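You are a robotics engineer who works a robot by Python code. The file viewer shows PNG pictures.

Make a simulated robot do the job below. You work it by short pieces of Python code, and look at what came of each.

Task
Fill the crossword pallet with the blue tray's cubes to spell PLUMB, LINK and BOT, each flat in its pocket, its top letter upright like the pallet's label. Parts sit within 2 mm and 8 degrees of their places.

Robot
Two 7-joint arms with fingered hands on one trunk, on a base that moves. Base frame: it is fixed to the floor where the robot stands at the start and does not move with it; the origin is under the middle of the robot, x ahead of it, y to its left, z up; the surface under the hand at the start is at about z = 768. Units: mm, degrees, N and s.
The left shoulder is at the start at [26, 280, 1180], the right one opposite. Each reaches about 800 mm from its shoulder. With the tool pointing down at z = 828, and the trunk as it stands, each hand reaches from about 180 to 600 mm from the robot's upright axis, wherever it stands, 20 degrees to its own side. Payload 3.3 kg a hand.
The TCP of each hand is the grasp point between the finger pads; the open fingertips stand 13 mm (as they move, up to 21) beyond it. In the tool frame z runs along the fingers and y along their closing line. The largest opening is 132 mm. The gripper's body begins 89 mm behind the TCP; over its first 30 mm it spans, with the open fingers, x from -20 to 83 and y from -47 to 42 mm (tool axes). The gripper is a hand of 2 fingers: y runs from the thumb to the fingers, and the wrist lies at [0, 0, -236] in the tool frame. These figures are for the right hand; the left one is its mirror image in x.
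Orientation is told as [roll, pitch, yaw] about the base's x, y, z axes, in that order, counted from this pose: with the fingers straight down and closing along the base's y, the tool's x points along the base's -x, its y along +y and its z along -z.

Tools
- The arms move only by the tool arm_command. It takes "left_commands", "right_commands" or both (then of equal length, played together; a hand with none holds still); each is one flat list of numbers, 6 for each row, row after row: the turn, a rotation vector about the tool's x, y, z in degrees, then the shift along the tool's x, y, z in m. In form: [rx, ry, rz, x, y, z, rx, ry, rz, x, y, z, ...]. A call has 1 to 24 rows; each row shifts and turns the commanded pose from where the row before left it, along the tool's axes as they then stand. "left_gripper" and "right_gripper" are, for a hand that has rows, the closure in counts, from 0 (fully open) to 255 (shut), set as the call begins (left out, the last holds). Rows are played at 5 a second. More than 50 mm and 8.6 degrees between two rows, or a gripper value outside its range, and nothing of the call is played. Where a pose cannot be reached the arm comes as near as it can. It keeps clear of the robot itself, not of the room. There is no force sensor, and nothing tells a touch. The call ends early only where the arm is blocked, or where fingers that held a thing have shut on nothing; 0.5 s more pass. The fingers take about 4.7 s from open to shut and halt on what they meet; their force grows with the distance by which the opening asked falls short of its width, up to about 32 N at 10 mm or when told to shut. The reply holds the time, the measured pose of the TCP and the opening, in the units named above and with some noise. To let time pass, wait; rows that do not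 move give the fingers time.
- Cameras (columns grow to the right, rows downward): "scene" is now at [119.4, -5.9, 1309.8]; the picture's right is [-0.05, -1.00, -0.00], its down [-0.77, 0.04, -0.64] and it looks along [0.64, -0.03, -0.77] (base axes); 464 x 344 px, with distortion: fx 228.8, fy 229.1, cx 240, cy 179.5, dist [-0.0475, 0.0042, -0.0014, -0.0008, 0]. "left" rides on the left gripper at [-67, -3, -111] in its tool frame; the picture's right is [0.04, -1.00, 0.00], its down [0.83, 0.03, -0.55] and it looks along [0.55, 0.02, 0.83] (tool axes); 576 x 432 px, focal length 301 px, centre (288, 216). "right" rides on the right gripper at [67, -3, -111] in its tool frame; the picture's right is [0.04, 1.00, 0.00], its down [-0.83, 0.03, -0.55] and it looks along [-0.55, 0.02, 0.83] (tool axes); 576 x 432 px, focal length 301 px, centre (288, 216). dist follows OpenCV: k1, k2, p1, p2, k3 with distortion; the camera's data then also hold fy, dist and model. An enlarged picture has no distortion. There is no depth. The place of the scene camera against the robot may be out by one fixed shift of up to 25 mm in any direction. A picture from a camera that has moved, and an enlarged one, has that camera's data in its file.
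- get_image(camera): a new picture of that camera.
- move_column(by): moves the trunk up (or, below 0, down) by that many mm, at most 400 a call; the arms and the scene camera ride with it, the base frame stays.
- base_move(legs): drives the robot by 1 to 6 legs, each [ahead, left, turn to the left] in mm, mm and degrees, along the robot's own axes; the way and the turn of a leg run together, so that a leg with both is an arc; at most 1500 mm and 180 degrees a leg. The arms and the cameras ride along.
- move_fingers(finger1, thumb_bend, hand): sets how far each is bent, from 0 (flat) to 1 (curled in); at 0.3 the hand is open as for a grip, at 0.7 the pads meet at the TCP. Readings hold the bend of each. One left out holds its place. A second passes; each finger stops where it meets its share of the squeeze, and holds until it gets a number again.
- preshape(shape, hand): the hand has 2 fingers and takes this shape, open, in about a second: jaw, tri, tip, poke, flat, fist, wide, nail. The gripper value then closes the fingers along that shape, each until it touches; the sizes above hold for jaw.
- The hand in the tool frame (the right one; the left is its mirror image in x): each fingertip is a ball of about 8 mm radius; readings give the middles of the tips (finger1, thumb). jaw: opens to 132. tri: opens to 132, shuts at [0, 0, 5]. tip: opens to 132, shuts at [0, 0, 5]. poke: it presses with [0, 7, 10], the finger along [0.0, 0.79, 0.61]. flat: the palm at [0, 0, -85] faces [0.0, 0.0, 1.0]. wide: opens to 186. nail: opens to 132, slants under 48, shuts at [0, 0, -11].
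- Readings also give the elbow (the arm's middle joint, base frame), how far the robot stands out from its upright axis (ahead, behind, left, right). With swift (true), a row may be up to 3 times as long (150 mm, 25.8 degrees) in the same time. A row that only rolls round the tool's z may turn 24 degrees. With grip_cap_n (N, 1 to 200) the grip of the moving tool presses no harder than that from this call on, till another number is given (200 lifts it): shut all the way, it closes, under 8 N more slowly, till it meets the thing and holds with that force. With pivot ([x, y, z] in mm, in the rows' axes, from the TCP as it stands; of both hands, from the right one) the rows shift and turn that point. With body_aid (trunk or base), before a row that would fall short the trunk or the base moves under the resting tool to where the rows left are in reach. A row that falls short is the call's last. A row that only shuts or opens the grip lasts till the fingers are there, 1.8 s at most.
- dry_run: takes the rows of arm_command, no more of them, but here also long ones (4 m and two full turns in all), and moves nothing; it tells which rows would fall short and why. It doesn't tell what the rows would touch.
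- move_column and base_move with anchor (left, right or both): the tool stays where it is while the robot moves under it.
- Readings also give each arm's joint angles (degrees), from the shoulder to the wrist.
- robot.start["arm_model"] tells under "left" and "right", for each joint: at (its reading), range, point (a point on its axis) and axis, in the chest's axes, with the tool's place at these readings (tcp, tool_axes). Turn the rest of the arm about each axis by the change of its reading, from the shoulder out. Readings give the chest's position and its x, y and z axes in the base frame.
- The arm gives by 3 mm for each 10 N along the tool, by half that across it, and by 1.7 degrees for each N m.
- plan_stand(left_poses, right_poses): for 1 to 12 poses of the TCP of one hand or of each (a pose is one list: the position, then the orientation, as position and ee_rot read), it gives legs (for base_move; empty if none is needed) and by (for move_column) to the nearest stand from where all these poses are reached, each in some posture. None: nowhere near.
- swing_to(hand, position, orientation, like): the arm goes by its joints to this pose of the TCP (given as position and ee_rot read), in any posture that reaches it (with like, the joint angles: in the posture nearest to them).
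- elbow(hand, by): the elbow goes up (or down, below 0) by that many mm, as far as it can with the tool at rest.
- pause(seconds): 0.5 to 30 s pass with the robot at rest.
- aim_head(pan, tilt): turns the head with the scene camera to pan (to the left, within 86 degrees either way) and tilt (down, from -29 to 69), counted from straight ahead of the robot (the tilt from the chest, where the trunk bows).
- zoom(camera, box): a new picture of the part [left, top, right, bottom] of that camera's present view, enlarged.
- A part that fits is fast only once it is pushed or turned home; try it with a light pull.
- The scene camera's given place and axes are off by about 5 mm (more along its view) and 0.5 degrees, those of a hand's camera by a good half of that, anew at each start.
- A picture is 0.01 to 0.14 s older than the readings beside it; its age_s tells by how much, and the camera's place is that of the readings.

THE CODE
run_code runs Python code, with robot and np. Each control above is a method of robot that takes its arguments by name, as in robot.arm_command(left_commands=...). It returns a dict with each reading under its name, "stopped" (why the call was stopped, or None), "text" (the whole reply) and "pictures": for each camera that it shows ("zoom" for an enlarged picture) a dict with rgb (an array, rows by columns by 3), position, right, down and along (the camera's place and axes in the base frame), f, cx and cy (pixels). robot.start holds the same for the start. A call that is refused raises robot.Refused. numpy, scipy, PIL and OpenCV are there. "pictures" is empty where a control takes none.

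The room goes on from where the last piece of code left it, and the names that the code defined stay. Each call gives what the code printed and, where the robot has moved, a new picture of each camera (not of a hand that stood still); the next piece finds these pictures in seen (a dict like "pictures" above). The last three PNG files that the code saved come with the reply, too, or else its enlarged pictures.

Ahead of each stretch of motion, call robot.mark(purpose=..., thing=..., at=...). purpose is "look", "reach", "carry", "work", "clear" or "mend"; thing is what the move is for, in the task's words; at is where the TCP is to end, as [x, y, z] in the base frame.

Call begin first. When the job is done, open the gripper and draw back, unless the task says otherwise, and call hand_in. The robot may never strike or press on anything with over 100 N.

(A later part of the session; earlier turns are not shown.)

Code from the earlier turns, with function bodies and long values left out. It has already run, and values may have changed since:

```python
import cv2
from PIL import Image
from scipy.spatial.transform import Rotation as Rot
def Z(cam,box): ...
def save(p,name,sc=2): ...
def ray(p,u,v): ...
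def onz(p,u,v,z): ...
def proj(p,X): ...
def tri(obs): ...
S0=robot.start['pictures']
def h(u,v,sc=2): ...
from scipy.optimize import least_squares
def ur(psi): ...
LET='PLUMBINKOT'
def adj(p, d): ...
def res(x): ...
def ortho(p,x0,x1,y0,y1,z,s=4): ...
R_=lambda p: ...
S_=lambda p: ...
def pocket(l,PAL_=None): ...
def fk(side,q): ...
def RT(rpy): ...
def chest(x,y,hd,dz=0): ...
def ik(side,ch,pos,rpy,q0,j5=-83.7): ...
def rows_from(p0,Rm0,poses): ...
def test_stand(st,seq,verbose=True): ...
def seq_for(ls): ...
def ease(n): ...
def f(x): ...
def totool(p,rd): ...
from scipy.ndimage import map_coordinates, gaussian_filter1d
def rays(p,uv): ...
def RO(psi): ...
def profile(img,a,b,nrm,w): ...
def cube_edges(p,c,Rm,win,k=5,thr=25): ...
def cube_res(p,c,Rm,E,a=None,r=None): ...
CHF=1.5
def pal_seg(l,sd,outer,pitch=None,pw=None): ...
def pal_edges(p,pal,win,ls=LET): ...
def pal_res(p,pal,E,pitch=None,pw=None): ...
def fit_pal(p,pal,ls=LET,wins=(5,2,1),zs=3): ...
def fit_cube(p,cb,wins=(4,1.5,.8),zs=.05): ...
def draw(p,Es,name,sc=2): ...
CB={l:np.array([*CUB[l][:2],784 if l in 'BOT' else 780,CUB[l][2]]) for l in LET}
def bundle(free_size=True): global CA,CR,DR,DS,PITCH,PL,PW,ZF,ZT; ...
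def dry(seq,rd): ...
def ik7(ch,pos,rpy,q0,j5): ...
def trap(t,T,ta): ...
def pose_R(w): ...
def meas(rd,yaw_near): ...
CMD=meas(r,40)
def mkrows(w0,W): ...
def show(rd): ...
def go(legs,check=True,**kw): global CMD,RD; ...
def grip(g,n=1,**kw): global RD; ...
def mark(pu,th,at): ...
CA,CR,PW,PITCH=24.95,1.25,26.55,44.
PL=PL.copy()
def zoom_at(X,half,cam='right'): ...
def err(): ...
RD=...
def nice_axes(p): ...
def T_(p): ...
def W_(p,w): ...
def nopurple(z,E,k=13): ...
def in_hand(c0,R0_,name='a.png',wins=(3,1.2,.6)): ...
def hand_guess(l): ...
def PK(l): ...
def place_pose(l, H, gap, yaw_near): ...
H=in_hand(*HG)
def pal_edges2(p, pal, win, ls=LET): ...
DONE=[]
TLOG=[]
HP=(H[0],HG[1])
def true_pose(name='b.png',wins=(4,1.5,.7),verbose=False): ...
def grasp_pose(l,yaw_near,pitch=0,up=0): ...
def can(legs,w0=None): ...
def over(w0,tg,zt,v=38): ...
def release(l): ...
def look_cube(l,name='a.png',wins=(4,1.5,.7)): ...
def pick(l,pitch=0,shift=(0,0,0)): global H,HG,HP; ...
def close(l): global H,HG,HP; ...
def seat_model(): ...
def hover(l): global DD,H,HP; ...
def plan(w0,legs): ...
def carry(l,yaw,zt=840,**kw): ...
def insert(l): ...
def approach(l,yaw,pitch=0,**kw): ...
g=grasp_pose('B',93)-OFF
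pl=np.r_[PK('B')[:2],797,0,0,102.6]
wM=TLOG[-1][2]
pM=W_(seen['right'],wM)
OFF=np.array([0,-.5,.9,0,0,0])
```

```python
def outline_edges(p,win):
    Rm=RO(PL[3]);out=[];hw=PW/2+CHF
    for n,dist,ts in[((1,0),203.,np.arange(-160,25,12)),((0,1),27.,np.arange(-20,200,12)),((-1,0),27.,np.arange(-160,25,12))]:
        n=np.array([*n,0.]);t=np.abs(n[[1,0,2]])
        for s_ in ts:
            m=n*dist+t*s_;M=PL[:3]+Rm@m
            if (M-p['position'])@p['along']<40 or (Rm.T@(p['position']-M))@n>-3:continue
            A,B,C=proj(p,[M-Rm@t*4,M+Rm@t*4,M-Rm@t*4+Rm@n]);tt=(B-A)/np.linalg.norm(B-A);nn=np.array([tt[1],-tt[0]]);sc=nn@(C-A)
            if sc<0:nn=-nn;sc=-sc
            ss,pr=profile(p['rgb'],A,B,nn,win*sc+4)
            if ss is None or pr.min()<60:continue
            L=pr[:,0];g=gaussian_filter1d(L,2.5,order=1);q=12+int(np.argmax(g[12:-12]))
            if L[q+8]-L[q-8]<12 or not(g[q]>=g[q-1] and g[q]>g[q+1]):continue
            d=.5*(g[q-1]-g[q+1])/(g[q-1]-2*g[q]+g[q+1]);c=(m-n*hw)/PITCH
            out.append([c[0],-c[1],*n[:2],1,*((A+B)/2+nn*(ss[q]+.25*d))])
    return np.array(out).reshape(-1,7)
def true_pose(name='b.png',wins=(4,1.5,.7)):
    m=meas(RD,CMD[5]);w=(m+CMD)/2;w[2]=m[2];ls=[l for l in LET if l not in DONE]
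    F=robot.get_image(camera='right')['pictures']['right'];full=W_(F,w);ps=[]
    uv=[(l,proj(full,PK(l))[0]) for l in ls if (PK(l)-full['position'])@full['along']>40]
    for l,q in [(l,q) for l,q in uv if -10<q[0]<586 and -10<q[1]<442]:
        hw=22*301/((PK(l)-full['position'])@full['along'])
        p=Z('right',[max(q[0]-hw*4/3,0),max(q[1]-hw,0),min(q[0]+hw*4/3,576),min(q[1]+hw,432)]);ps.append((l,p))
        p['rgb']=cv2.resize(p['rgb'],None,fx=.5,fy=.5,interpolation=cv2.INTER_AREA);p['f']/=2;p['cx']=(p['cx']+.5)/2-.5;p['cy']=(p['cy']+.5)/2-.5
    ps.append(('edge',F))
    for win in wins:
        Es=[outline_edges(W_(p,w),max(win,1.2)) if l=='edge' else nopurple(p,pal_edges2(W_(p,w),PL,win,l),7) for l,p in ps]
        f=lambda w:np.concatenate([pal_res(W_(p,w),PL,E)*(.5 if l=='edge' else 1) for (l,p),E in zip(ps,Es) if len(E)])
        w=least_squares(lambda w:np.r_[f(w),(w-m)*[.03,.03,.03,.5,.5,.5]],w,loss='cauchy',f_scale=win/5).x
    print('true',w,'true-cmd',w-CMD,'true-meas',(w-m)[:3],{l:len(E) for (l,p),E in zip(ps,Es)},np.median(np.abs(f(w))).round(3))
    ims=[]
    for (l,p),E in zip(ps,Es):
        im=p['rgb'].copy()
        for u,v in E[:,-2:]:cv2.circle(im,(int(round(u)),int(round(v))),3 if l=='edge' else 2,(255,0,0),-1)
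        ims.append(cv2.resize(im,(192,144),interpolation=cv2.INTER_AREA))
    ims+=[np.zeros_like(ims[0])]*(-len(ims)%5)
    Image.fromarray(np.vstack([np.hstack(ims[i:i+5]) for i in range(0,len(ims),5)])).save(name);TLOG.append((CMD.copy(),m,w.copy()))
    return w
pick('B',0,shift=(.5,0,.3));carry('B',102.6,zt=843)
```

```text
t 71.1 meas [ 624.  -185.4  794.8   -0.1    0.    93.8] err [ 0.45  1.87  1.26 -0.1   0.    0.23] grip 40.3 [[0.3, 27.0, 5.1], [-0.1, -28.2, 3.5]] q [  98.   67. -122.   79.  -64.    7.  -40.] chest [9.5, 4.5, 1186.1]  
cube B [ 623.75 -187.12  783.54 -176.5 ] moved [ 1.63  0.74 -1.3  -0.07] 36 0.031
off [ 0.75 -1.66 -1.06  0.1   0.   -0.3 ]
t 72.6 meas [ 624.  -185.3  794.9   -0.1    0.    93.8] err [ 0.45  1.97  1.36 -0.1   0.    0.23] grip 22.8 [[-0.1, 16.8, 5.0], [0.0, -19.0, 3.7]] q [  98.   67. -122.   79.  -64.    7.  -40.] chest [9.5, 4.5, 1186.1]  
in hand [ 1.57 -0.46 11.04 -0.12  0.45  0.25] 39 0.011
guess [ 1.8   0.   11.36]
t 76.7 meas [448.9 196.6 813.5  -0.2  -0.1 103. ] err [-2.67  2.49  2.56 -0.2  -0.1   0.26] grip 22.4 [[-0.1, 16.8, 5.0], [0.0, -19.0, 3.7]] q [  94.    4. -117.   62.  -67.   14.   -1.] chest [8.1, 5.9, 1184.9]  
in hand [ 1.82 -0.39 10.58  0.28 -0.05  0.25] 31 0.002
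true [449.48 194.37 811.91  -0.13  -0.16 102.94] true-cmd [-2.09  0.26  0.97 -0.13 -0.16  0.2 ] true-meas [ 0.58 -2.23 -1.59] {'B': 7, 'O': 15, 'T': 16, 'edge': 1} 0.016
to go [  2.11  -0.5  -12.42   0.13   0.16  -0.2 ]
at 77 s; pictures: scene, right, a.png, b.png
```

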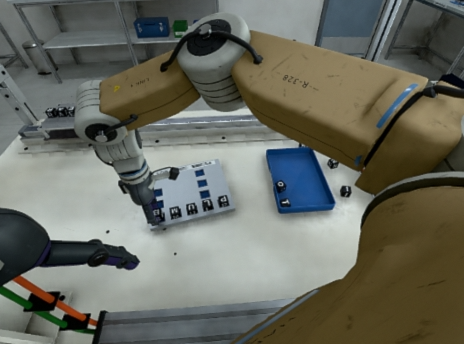

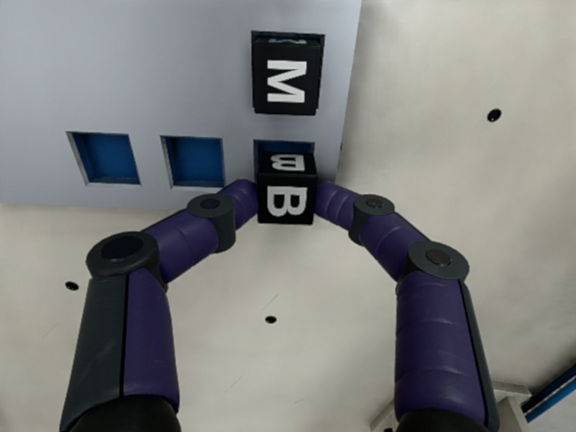

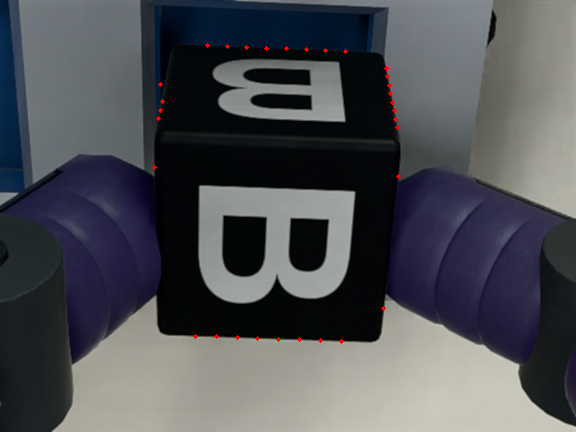

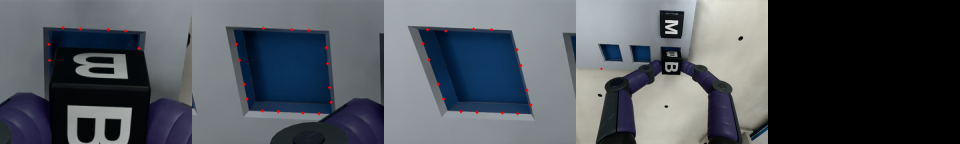

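```python
def centre(l):
    d=DD.copy();d[3:5]=0;d[5]*=abs(d[5])>.7;d[2]=min(d[2]+9,0)
    go([(CMD+d,6,0)]);hover(l)
centre('B')
if np.abs(DD[:2]).max()<1.7: insert('B')
for pt in(0,10,20,-10,-20):
  for zt in (838,):
    g=grasp_pose('I',-14,pt)-OFF;pl=np.r_[PK('I')[:2],797,0,pt,12.6];print(pt,can(over(CMD,g,zt)),can(over(CMD,g,zt)+over(g,pl,zt)))
```

```text
t 77.3 meas [453.  195.8 807.8  -0.2  -0.1 103. ] err [-0.68  2.19  0.29 -0.2  -0.1   0.26] grip 22.4 [[-0.1, 16.8, 5.0], [0.0, -19.0, 3.7]] q [  94.    3. -118.   61.  -66.   15.   -2.] chest [8.1, 5.9, 1184.8]  
in hand [ 6.08 -0.06  4.5   0.83 20.41  1.16] 32 0.034
true [452.66 194.49 807.8   -0.18  -0.22 102.97] true-cmd [-1.03  0.88  0.28 -0.18 -0.22  0.23] true-meas [-0.34 -1.31 -0.  ] {'B': 5, 'O': 15, 'T': 15, 'edge': 3} 0.013
to go [ -1.36   1.68 -12.56  -0.04 -20.19   0.99]
t 78.4 meas [452.8 196.7 799.5  -0.1  -0.1 103.7] err [ 0.27  1.66  1.58 -0.1  -0.1  -0.03] grip 22.4 [[-0.1, 16.8, 5.0], [0.0, -19.0, 3.7]] q [  93.    3. -118.   60.  -66.   15.   -3.] chest [8.0, 5.8, 1184.8]  
true [452.09 194.93 798.79  -0.02  -0.25 103.73] true-cmd [-0.44 -0.11  0.87 -0.02 -0.25  0.01] true-meas [-0.71 -1.77 -0.71] {'B': 1, 'O': 13, 'T': 16, 'edge': 4} 0.014
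left to go [ -0.79   1.24  -4.15  -0.19 -20.16   0.22]
0 (22, 'every row is in reach') (41, 'every row is in reach')
10 (22, 'right hand would fall short: row 16, 17, 18 (row 16: joint 3, 5 at its end (1 is at the shoulder); short by 34.0 mm and 7.0 degrees; another posture o') (41, 'right hand would fall short: row 9, 10, 11, 12, 13, 14, 15 (row 9: joint 5 at its end (1 is at the shoulder); short by 64.0 mm and 14.0 degrees; anoth')
20 (22, 'right hand would fall short: row 16, 17 (row 16: joint 3, 5 at its end (1 is at the shoulder); short by 6.0 mm and 1.0 degrees; another posture of the') (41, 'right hand would fall short: row 9, 10, 14 (row 9: joint 3, 5 at its end (1 is at the shoulder); short by 31.0 mm and 6.0 degrees; another posture of ')
-10 (22, 'every row is in reach') (41, 'every row is in reach')
-20 (22, 'every row is in reach') (41, 'every row is in reach')
at 78 s; pictures: scene, right, a.png, b.png, c.png
```

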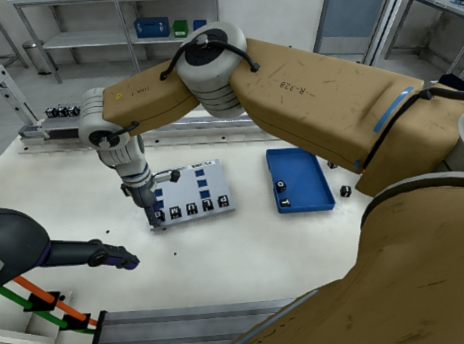

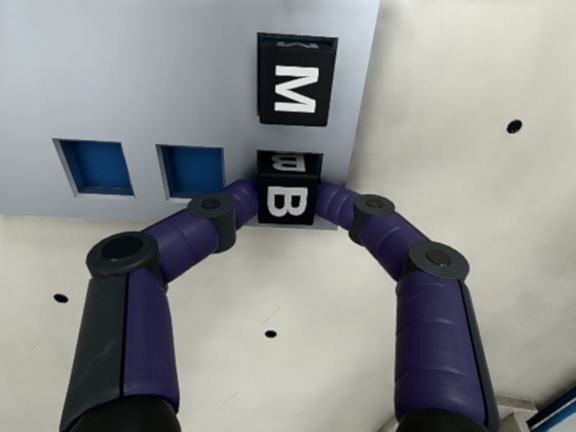

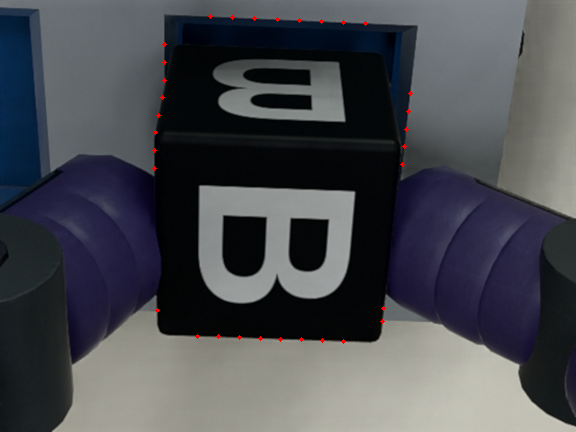

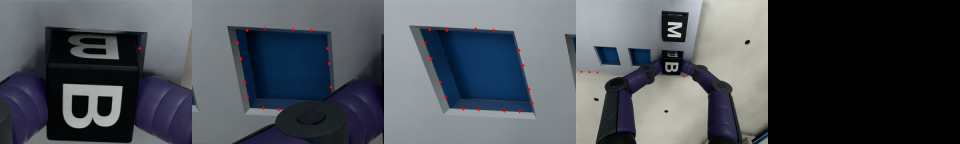

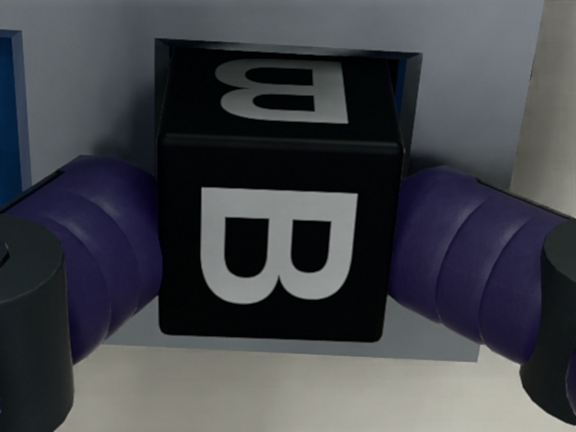

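```python
def hover(l):
    global H,HP,DD
    H1=in_hand(*H,wins=(1.2,.6));ang=np.degrees(np.linalg.norm(Rot.from_matrix(H1[1]@H[1].T).as_rotvec()))
    assert ang<4 and np.linalg.norm(H1[0]-H[0])<2,'seat in the hand changed or fit failed'
    H=H1;HP=seat_model();w=true_pose();DD=place_pose(l,HP,.6,CMD[5])-w;print('to go',DD)
release('B');approach('I',-14,-8);print(RD['right_elbow'])
```

```text
t 79.4 meas [453.  196.7 799.7  -0.1  -0.1 103.7] err [ 0.47  1.66  1.78 -0.1  -0.1  -0.03] grip 40.7 [[0.0, 28.3, 4.4], [-1.0, -29.2, 4.3]] q [  93.    3. -118.   60.  -66.   15.   -3.] chest [8.1, 5.9, 1184.9]  
t 83.9 meas [ 507.7 -345.2  819.7    0.1   -8.   -13.9] err [-0.35 -3.27  2.94  0.1   0.    0.07] grip 40.7 [[0.0, 28.3, 4.4], [-1.0, -29.2, 4.3]] q [  84.  111. -102.  117.  -67.  -13.   58.] chest [8.2, 3.3, 1185.3]  
cube I [ 508.82 -342.96  780.7   165.82] moved [-0.06 -1.36  0.2  -0.21] 36 0.019
[323.8, -459.7, 1191.5]
at 84 s; pictures: scene, right, a.png
```

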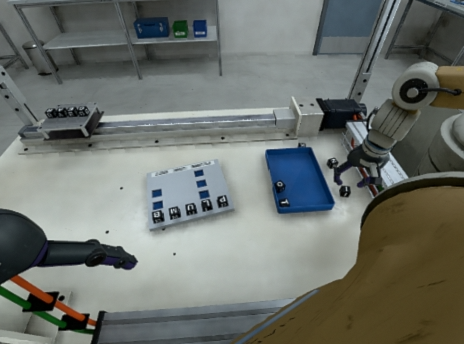

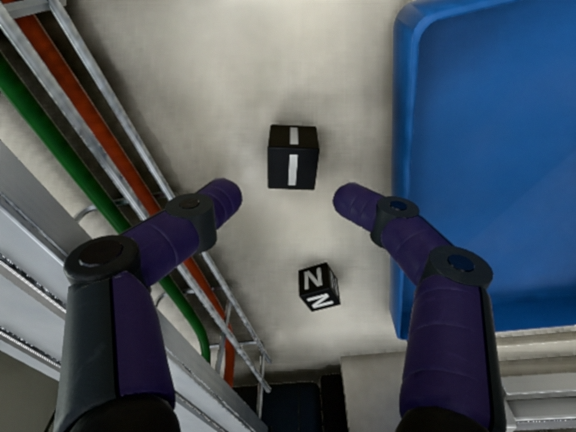

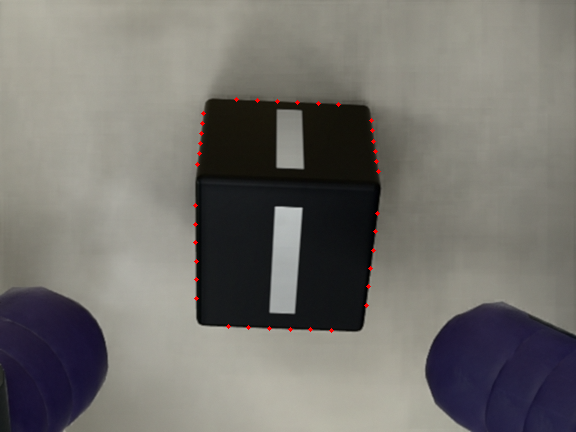

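```python
pw_=W_(seen['right'],meas(RD,CMD[5]))
ys=[onz(pw_,*q,z) for q,z in [((0,190),856),((235,410),856),((0,140),840),((160,190),800)]];print(np.array(ys))
print(onz(R_(S0['right']),178,315,856),onz(S_(S0['scene']),360,140,856),onz(S_(S0['scene']),440,275,856))
assert max(y[1] for y in ys[:2])<-418
pick('I',-8,shift=(0,-.5,.3));carry('I',12.6,zt=840)
```

```text
[[ 459.15 -412.96  856.  ]
 [ 648.03 -410.16  856.  ]
 [ 451.51 -419.14  840.  ]
 [ 502.73 -408.98  800.  ]]
[ 735.5  -421.91  856.  ] [ 620.34 -393.07  856.  ] [ 227.11 -406.63  856.  ]
Traceback (most recent call last):
  File "code43", line 5, in <module>
    assert max(y[1] for y in ys[:2])<-418
           ^^^^^^^^^^^^^^^^^^^^^^^^^^^^^^
AssertionError
at 84 s; pictures: none, as the robot has not moved
```

```python
zr1=Z('right',[0,120,160,240]);save(zr1,'a.png')
im=S0['right']['rgb'][150:330,40:220];save(im,'b.png',5)
zs1=Z('scene',[320,100,400,160]);save(zs1,'c.png')
```

```text
at 84 s; pictures: a.png, b.png, c.png
```

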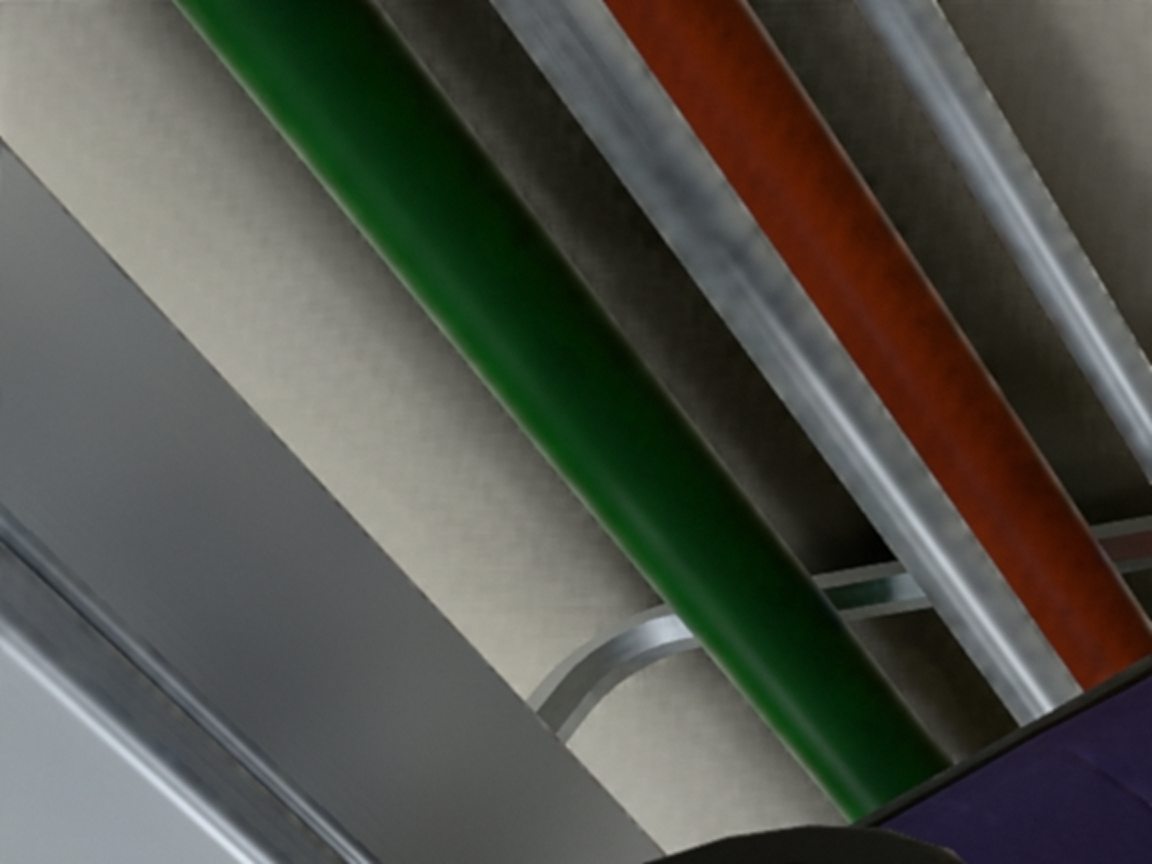

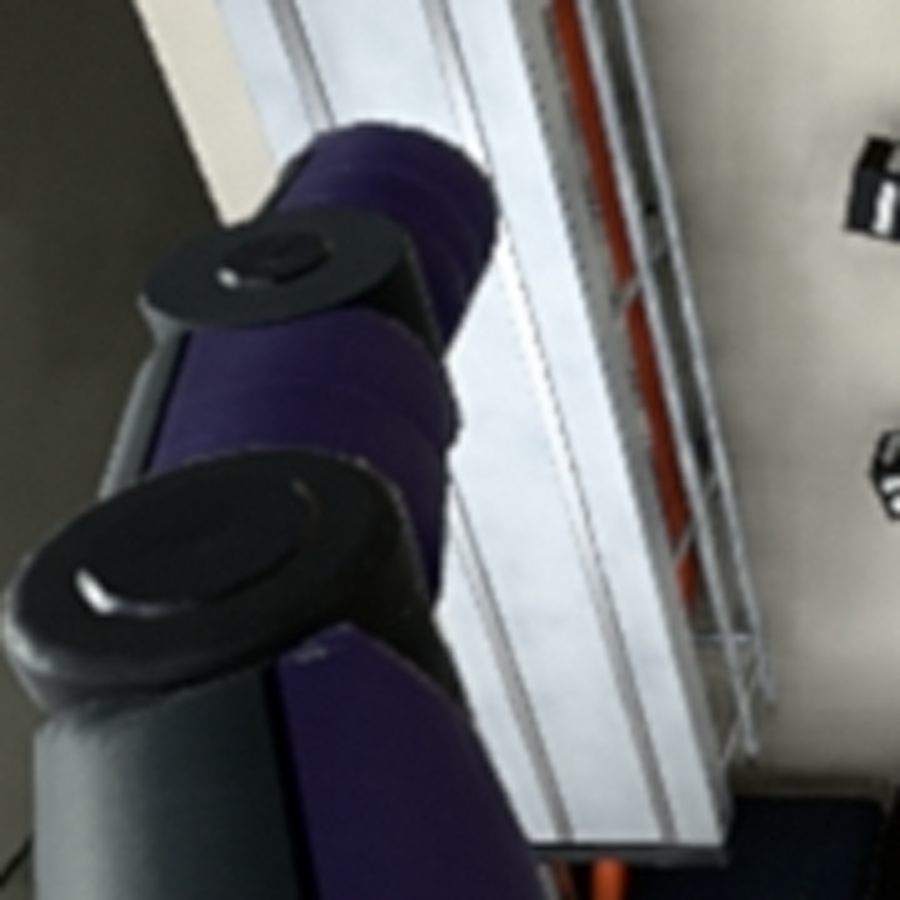

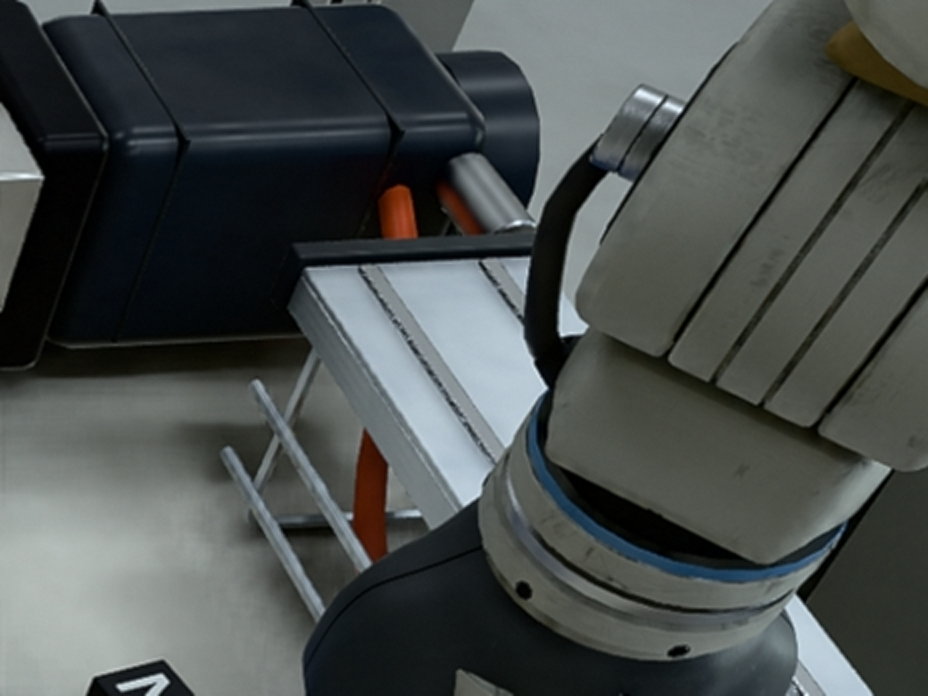

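```python
def yz(a,b):
    (o1,d1),(o2,d2)=a,b;t=np.linalg.solve(np.c_[d1[1:],-d2[1:]],o2[1:]-o1[1:]);return (o1+d1*t[0])[1:]
m=meas(RD,CMD[5]);A=W_(zr1,m);B=R_(S0['right']);b5=lambda u,v:(40+(u+.5)/5-.5,150+(v+.5)/5-.5)
for nm,a,b in[('top edge',(100,615),(610,400)),('bottom edge',(300,463),(640,400)),('upper wire',(850,430),(675,400)),('lower wire',(1050,250),(708,400))]:
    print(nm,yz(ray(A,*h(*a)),ray(B,*b5(*b))))
t=T_(seen['right'])
for q in [(101,252),(66,266),(64,330)]:
    o,d=ray(t,*q);print(o+d*(12-o[0])/d[0])
```

```text
top edge [-414.15  855.58]
bottom edge [-408.19  849.35]
upper wire [-411.86  817.22]
lower wire [-412.55  789.51]
[ 12.   -50.53 -48.62]
[ 12.   -56.4  -54.35]
[ 12.   -45.61 -72.75]
at 84 s; pictures: none, as the robot has not moved
```

```python
pick('I',-8,shift=(0,.3,.3));carry('I',12.6,zt=840)
```

```text
t 85.1 meas [ 509.2 -338.5  789.     0.1   -8.   -13.8] err [0.87 1.71 0.78 0.1  0.   0.38] grip 40.7 [[0.0, 28.3, 4.4], [-1.0, -29.2, 4.3]] q [  82.  108. -108.  114.  -59.  -15.   57.] chest [8.2, 3.3, 1185.3]  
cube I [ 508.76 -340.73  780.74  165.99] moved [-0.06  2.23  0.03  0.17] 36 0.024
off [-1.27 -3.05  1.9  -0.1   0.   -0.21]
t 86.6 meas [ 509.1 -338.4  789.1    0.1   -8.   -13.8] err [0.77 1.81 0.88 0.1  0.   0.38] grip 20.7 [[-0.3, 18.0, 4.6], [0.0, -18.6, 4.4]] q [  82.  108. -108.  114.  -59.  -15.   57.] chest [8.2, 3.2, 1185.3]  
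in hand [ 1.06  1.02  7.58  0.36  0.27 -0.17] 29 0.019
guess [0.92 0.   8.31]
t 90.6 meas [524.6  74.4 809.4   0.3  -8.1  12.5] err [ 0.14  1.85  1.85  0.3  -0.1  -0.  ] grip 20.6 [[-0.3, 18.0, 4.6], [0.0, -18.6, 4.4]] q [  95.   32. -112.   91.  -69.   -6.   87.] chest [8.5, 6.5, 1181.6]  
in hand [ 1.16  0.91  7.43  0.39 -0.09  0.04] 32 0.006
true [522.94  72.45 808.27   0.32  -8.13  12.72] true-cmd [-1.52 -0.1   0.72  0.32 -0.13  0.21] true-meas [-1.66 -1.95 -1.13] {'I': 5, 'N': 8, 'K': 14, 'O': 12, 'T': 16, 'edge': 11} 0.045
to go [  1.62  -0.28 -11.84  -0.32   0.13  -0.21]
at 91 s; pictures: scene, right, a.png, b.png
```

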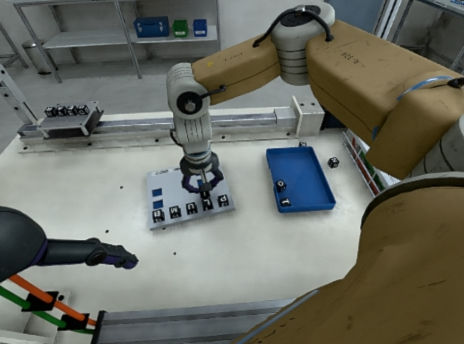

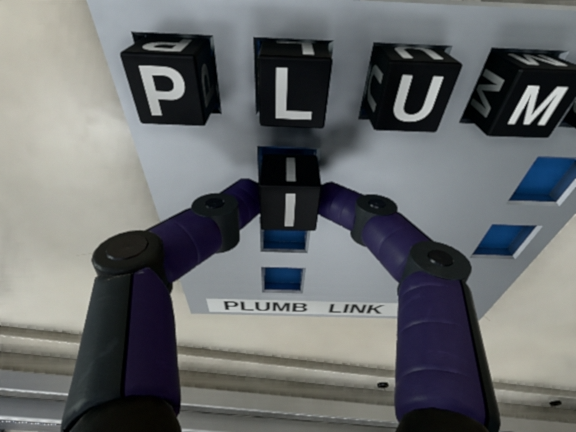

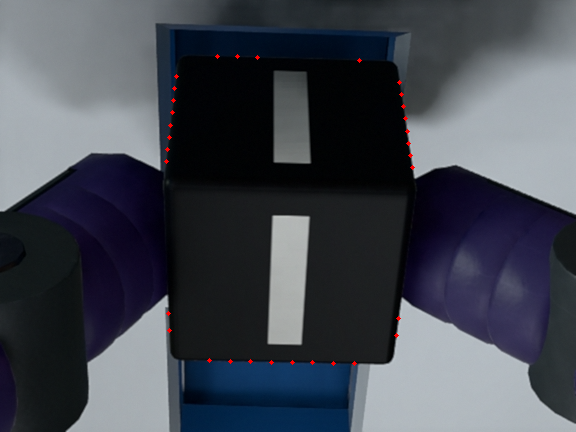

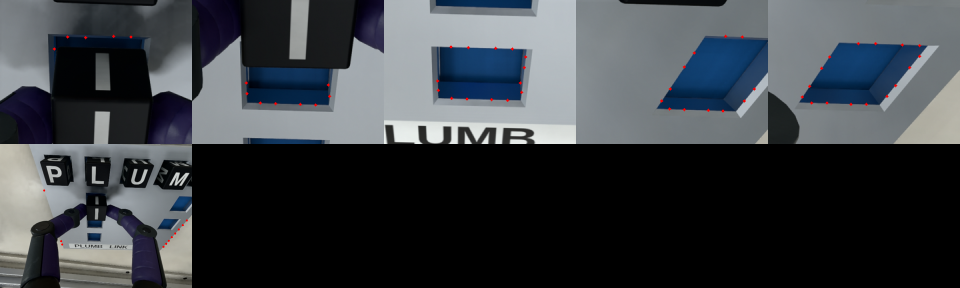

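```python
def insert(l,gain=.75):
    d=DD.copy();d[3:5]=0;d[5]*=abs(d[5])>.7;d[:2]*=gain;d[2]=max(d[2],797.8-TLOG[-1][2][2])
    a=CMD+d;a[2]=CMD[2]
    go([(a,6,0),(CMD+d,6,1.4)])
    w=true_pose();lf=place_pose(l,HP,0,CMD[5])-w;print('left to go',lf);save(Z('right',[218,140,362,248]),'c.png',1);return lf
insert('I')
for yw in(104,-76):
  for pt in(0,-8):
    g=grasp_pose('N',yw,pt)-OFF;pl=np.r_[PK('N')[:2],797,0,pt,12.6];print(yw,pt,can(over(CMD,g,838)),can(over(CMD,g,838)+over(g,pl,840)))
```

```text
t 91.9 meas [527.5  73.4 800.    0.3  -8.1  12.5] err [ 1.83  1.05  2.92  0.3  -0.1  -0.  ] grip 20.6 [[-0.3, 18.0, 4.6], [0.0, -18.6, 4.4]] q [  93.   32. -112.   89.  -68.   -7.   86.] chest [8.5, 6.4, 1181.6]  
true [525.54  72.42 798.04   0.33  -8.13  12.74] true-cmd [-0.13  0.07  0.96  0.33 -0.13  0.23] true-meas [-1.96 -0.98 -1.96] {'I': 0, 'N': 10, 'K': 14, 'O': 9, 'T': 16, 'edge': 10} 0.042
left to go [-0.99 -0.24 -2.22 -0.33  0.13 -0.23]
104 0 (19, 'every row is in reach') (38, 'every row is in reach')
104 -8 (19, 'every row is in reach') (38, 'every row is in reach')
-76 0 (19, 'every row is in reach') (38, 'every row is in reach')
-76 -8 (19, 'every row is in reach') (38, 'every row is in reach')
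at 92 s; pictures: scene, right, b.png, c.png
```

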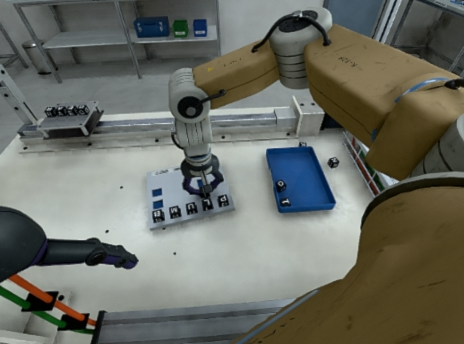

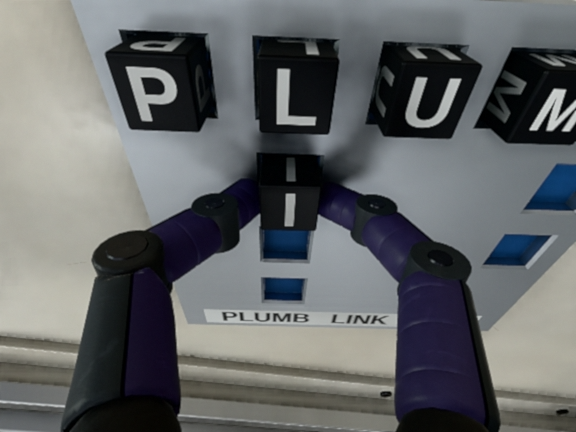

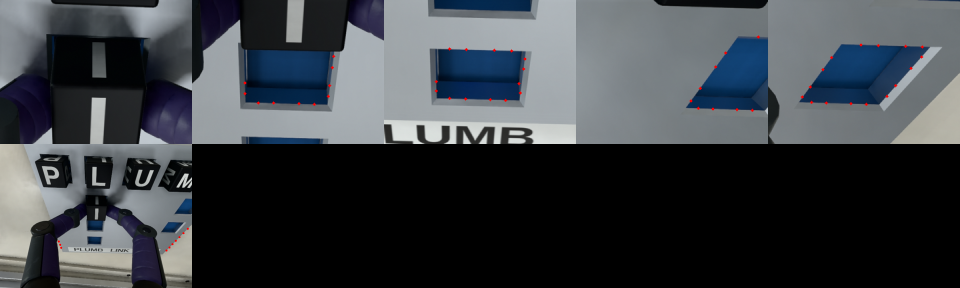

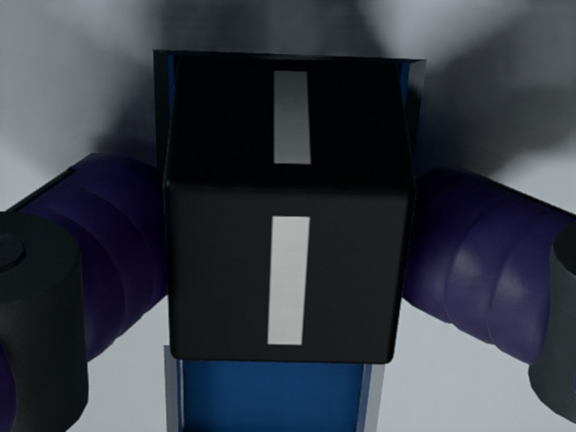

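```python
CB['N'][3]+=180
OFF=np.array([-.3,-.3,.9,0,0,0])
release('I');approach('N',-76,0)
```

```text
t 93.2 meas [527.7  73.3 800.2   0.3  -8.2  12.5] err [ 2.03  0.95  3.12  0.3  -0.2  -0.  ] grip 39.9 [[0.1, 28.1, 4.9], [0.3, -29.5, 4.2]] q [  93.   32. -112.   90.  -68.   -7.   86.] chest [8.5, 6.4, 1181.6]  
t 97.5 meas [ 626.1 -341.7  819.     0.    -0.1  -75.3] err [-0.05  1.79  2.2   0.   -0.1   0.27] grip 39.8 [[0.1, 28.1, 4.9], [0.3, -29.5, 4.2]] q [  98.   85. -115.   67.  -73.    7.  100.] chest [9.9, 3.9, 1186.1]  
cube N [ 626.23 -344.68  780.4   104.46] moved [-0.59 -1.14 -0.1   0.03] 36 0.017
at 98 s; pictures: scene, right, a.png
```

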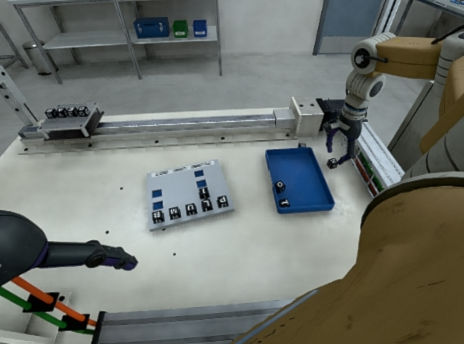

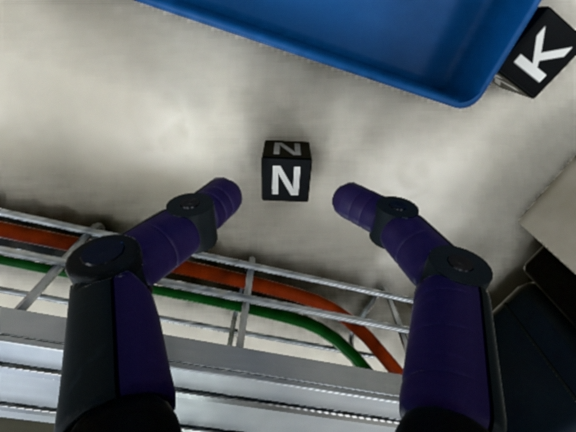

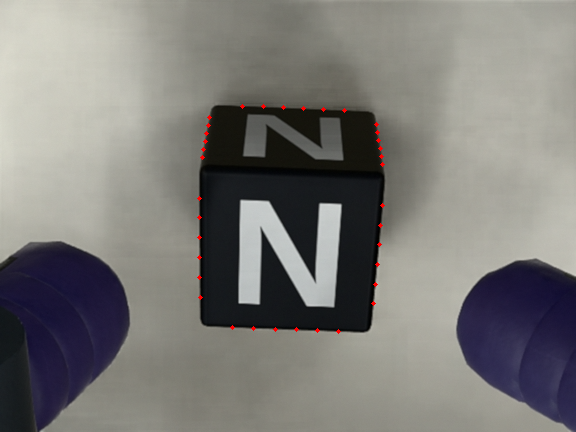

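```python
zK=W_(Z('right',[430,0,576,120]),(meas(RD,CMD[5])+CMD+OFF)/2)
save(ortho(zK,660,750,-310,-220,794.5,8),'k.png',1)
def pick(l,pitch=0,shift=(0,0,0),do_close=True):
    g=grasp_pose(l,CMD[5],pitch);g[:3]+=shift;e0=.5*err()+.5*np.array([.6,1.3,1.2,0,0,0]);e0[3:]=0;mark('reach','cube '+l,g)
    go([(g-e0,14,0)])
    assert look_cube(l,wins=(3,1.2,.6))
    print('off',(grasp_pose(l,CMD[5],pitch)-meas(RD,CMD[5])))
    if do_close:close(l)
pick('N',0,shift=(0,1,.5));carry('N',12.6,zt=840)
```

```text
t 98.6 meas [ 625.2 -342.9  791.6    0.    -0.1  -75.3] err [ 0.22  2.58  2.2   0.   -0.1   0.24] grip 39.8 [[0.1, 28.1, 4.9], [0.3, -29.5, 4.2]] q [  92.   83. -117.   66.  -66.   10.  101.] chest [9.9, 3.9, 1186.1]  
cube N [ 626.18 -344.05  780.92  104.33] moved [-0.05  0.63  0.52 -0.13] 36 0.032
off [ 0.01 -1.39 -0.48  0.    0.1  -0.37]
t 100.0 meas [ 625.3 -343.   791.7    0.     0.   -75.3] err [0.32 2.48 2.3  0.   0.   0.24] grip 21.5 [[0.1, 17.7, 5.6], [-0.2, -18.1, 4.1]] q [  92.   83. -117.   66.  -66.   10.  101.] chest [9.9, 3.9, 1186.1]  
in hand [-1.46  0.49 10.59  0.69  1.2   0.25] 33 0.018
guess [-1.23  0.   10.78]
t 104.8 meas [566.9  82.6 811.4  -0.2  -0.1  12.9] err [ 0.74  0.4   0.91 -0.2  -0.1   0.1 ] grip 21.4 [[0.1, 17.7, 5.6], [-0.2, -18.1, 4.1]] q [  95.   24. -119.   64.  -66.   14.   70.] chest [9.3, 5.1, 1185.9]  
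in hand [-1.13  0.51 10.1   0.06 -0.89 -0.08] 34 0.006
true [565.61  82.83 810.92   0.1   -0.24  13.05] true-cmd [-0.55  0.63  0.42  0.1  -0.24  0.25] true-meas [-1.29  0.23 -0.48] {'N': 7, 'K': 8, 'T': 14, 'edge': 5} 0.016
to go [  0.57  -0.88 -11.92  -0.1    0.24  -0.25]
at 105 s; pictures: scene, right, k.png, a.png, b.png
```

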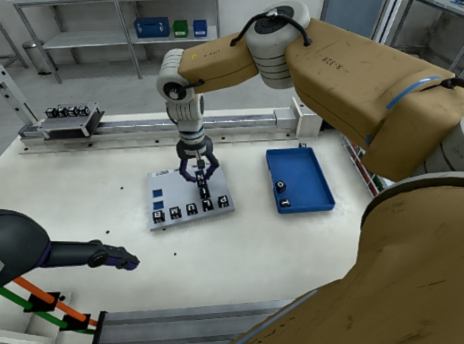

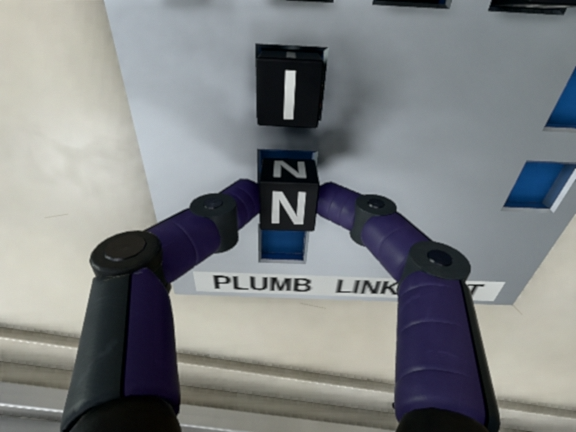

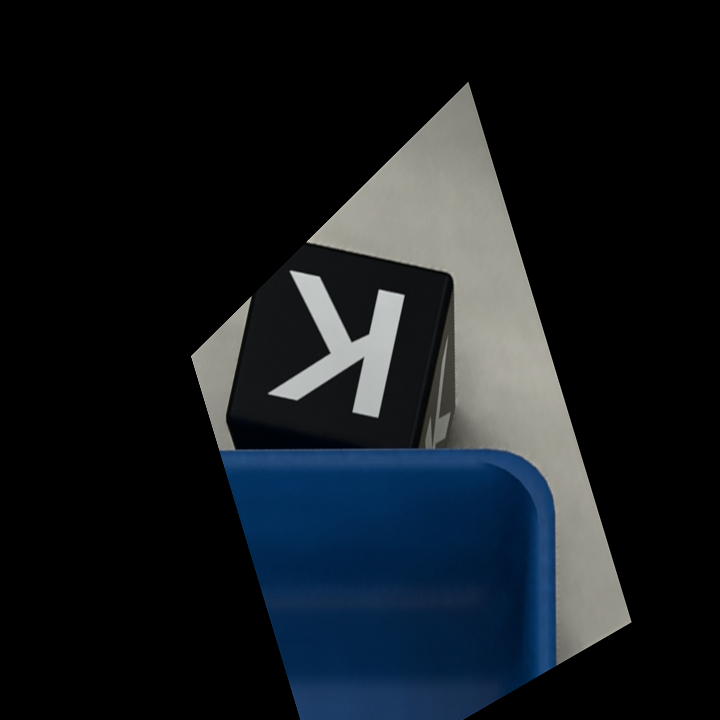

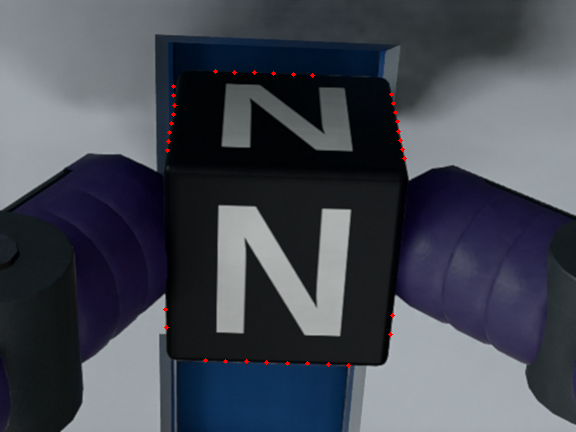

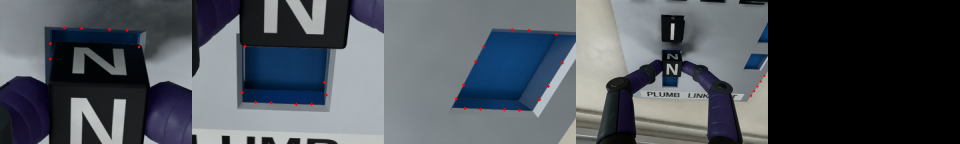

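```python
insert('N',gain=.5)
def k_pose(pt=-4):
    g=grasp_pose('K',-12,pt);g[5]=-7;g[:2]+=2.5*np.array([np.cos(np.radians(-12)),np.sin(np.radians(-12))]);g[2]+=.5;return g
g=k_pose()-OFF;pl=np.r_[PK('K')[:2],797,0,-4,17];print(can(over(CMD,g,838)),can(over(CMD,g,838)+over(g,pl,840)))
```

```text
t 106.0 meas [568.1  82.8 800.7  -0.1   0.   12.9] err [ 1.66  1.04  2.13 -0.1   0.    0.1 ] grip 21.3 [[0.1, 17.7, 5.6], [-0.2, -18.1, 4.1]] q [  94.   24. -119.   63.  -65.   14.   70.] chest [9.3, 5.2, 1185.9]  
true [566.47  82.23 798.71  -0.    -0.66  12.95] true-cmd [ 0.02  0.47  0.14 -0.   -0.66  0.15] true-meas [-1.63 -0.57 -1.99] {'N': 0, 'K': 12, 'T': 9, 'edge': 3} 0.017
left to go [-0.29 -0.28 -0.32  0.    0.66 -0.15]
(18, 'every row is in reach') (35, 'every row is in reach')
at 106 s; pictures: scene, right, b.png, c.png
```

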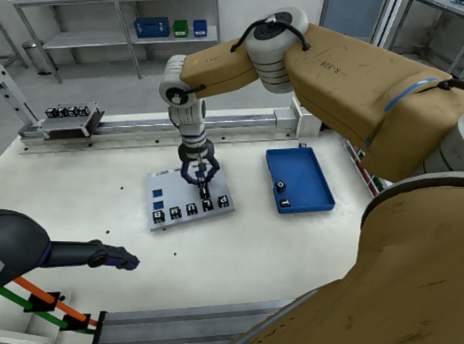

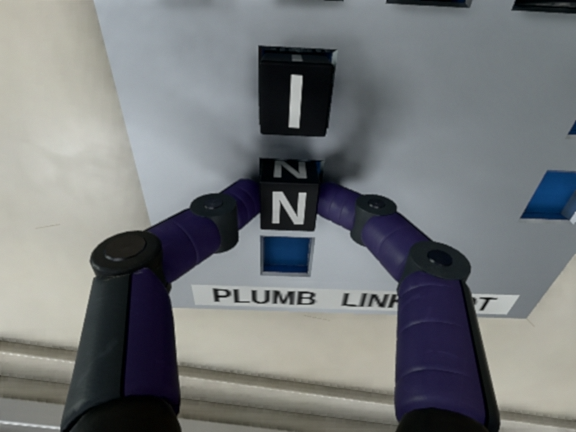

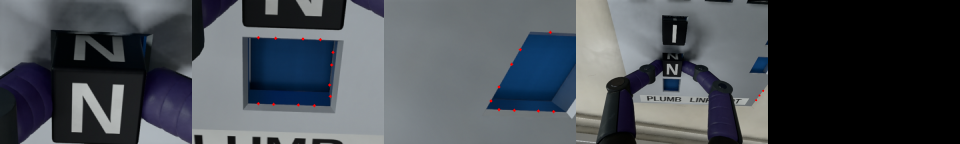

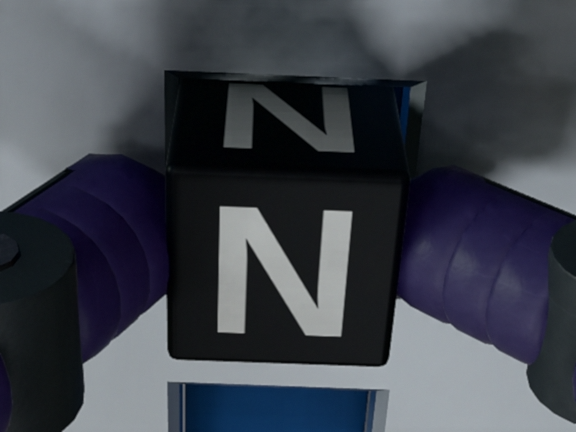

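```python
def release(l,g=178):
    mark('clear','cube '+l,CMD+[0,0,38,0,0,0]);grip(g);DONE.append(l)
OFF=np.array([-.1,.2,.8,0,0,0])
release('N',182)
g=k_pose();mark('reach','cube K',g)
go(over(CMD,g-OFF+[0,0,24,0,0,0],838));print(look_cube('K'))
```

```text
t 107.1 meas [568.   82.5 800.7  -0.2   0.   12.9] err [ 1.56  0.74  2.13 -0.2   0.    0.1 ] grip 37.3 [[0.6, 27.6, 4.9], [0.1, -27.9, 3.4]] q [  94.   24. -119.   63.  -65.   14.   70.] chest [9.3, 5.0, 1185.9]  
t 111.4 meas [ 713.4 -259.8  815.7    0.    -4.4   -6.6] err [ 2.56  1.7   1.31  0.   -0.4   0.4 ] grip 37.9 [[0.6, 27.6, 4.9], [0.1, -27.9, 3.4]] q [  96.   60. -128.   45.  -62.   23.   38.] chest [9.8, 3.5, 1183.5]  
cube K [ 709.9  -259.91  780.43  167.98] moved [ 1.1  -0.04 -0.07 -0.13] 21 0.006
True
at 111 s; pictures: scene, right, a.png
```

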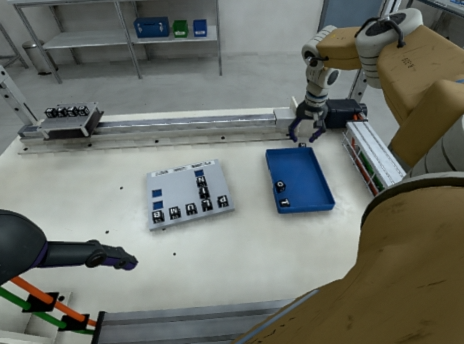

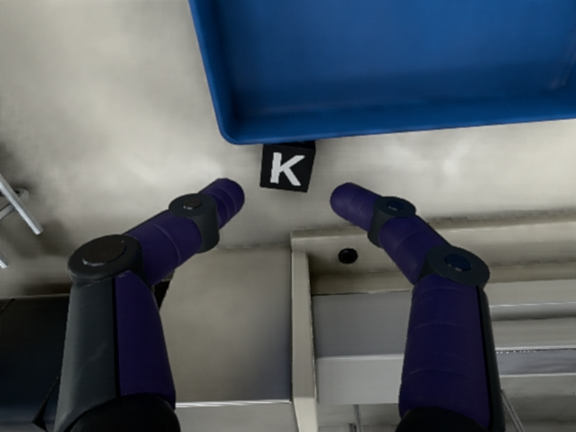

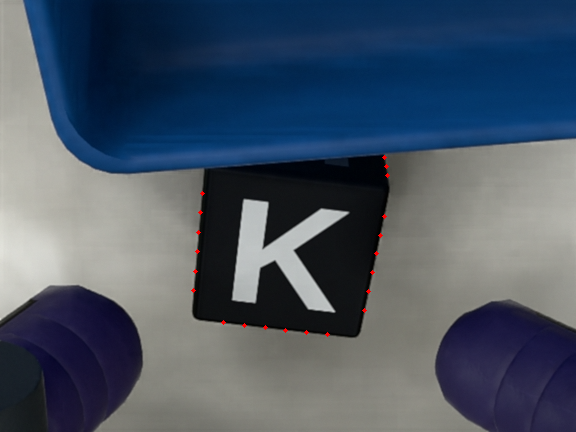

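```python
m=meas(RD,CMD[5]);pw_=W_(seen['right'],m);print('wall',onz(pw_,238,145,795.5),onz(pw_,400,133,795.5),'thumb',m[:3]+pose_R(m)@[0,-27.9,4])
g=k_pose();d=g-m;print(d);mark('reach','cube K',g)
go([(CMD+[-.3,d[1]*.6,d[2],0,0,0],14,0)]);look_cube('K',wins=(3,1.2,.6));print('off',k_pose()-meas(RD,CMD[5]))
assert np.abs((k_pose()-meas(RD,CMD[5]))[:3]).max()<2.6
grip(255,grip_cap_n=10);HG=hand_guess('K');print(HG[0]);save(Z('right',[218,140,362,248]),'c.png',1)
```

```text
wall [ 694.4  -280.46  795.5 ] [ 694.11 -209.13  795.5 ] thumb [ 710.5  -287.55  811.71]
[ -1.56  -1.54 -24.58   0.     0.4   -0.4 ]
t 112.5 meas [ 714.2 -259.3  792.9   -0.1   -4.3   -6.6] err [ 3.66  3.13  3.09 -0.1  -0.3   0.4 ] grip 37.9 [[0.6, 27.6, 4.9], [0.1, -27.9, 3.4]] q [  91.   59. -128.   42.  -58.   24.   39.] chest [10.0, 3.6, 1183.5]  
cube K [ 711.11 -259.09  781.04  168.03] moved [1.2  0.82 0.61 0.05] 19 0.007
off [-1.16 -1.22 -1.17  0.1   0.3  -0.4 ]
t 114.2 meas [ 714.1 -259.5  792.7    0.1   -4.2   -6.7] err [ 3.56  2.93  2.89  0.1  -0.2   0.3 ] grip 22.2 [[0.0, 17.4, 5.6], [0.0, -18.7, 3.7]] q [  91.   59. -127.   42.  -58.   24.   39.] chest [9.8, 3.5, 1183.5]  
[ 3.83  0.   11.42]
at 114 s; pictures: scene, right, a.png, c.png
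```

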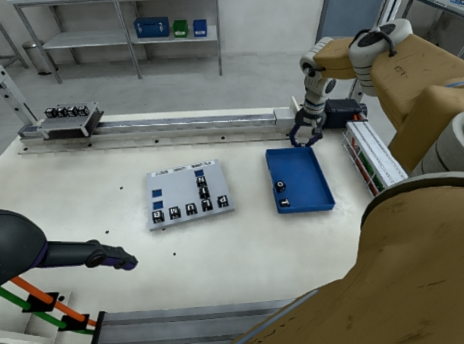

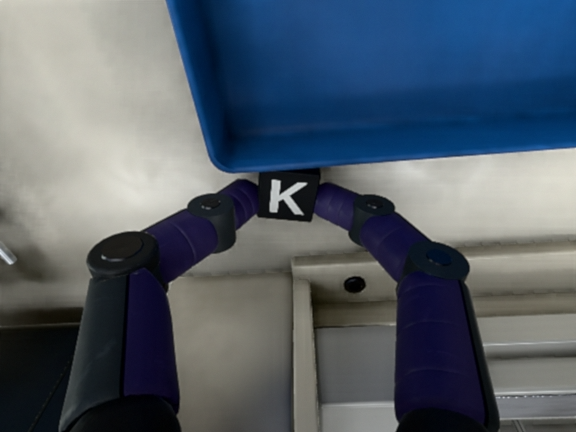

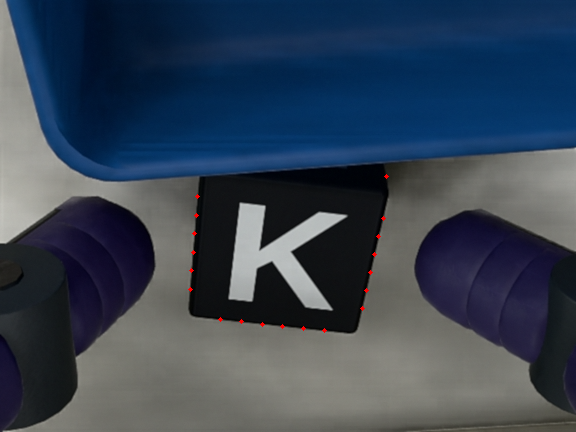

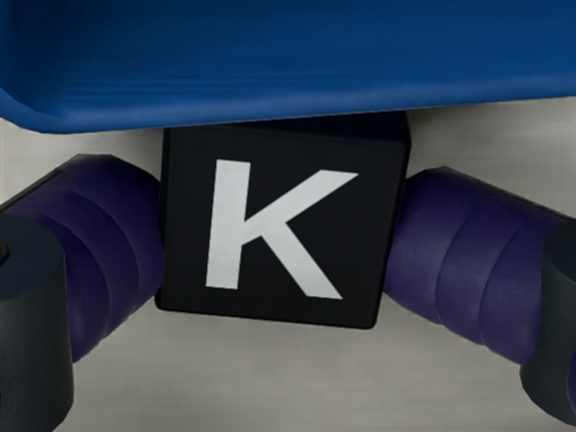

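```python
H=(np.array([3.8,-.2,11.1]),HG[1]);HP=H
tg=place_pose('K',HP,14,17);print(tg);mark('carry','cube K',place_pose('K',HP,0,17))
lg=over(CMD,tg-OFF,842);lg[0][0][0]+=5;lg[1]=(lg[1][0],38,1.5)
go(lg);H=in_hand(*H,wins=(1.6,1,.6));hover('K')
```

```text
[612.92  93.45 813.64   0.    -4.    17.64]
t 118.9 meas [614.   91.9 815.    0.2  -4.2  17.7] err [ 0.98 -1.35  2.16  0.2  -0.2   0.06] grip 21.6 [[0.0, 17.4, 5.6], [0.0, -18.7, 3.7]] q [  92.   22. -114.   48.  -69.   12.   53.] chest [8.8, 5.4, 1185.1]  
in hand [ 4.17  0.23 11.18 -0.12 -0.66 -0.98] 36 0.002
in hand [ 4.16  0.23 11.18  0.   -0.01 -0.  ] 36 0.002
true [612.58  90.8  815.49   0.22  -4.2   17.69] true-cmd [-0.43 -2.45  2.65  0.22 -0.2   0.05] true-meas [-1.42 -1.1   0.49] {'K': 5, 'edge': 2} 0.003
to go [  0.82   2.28 -15.14  -0.15   0.2   -1.04]
at 119 s; pictures: scene, right, a.png, b.png
```

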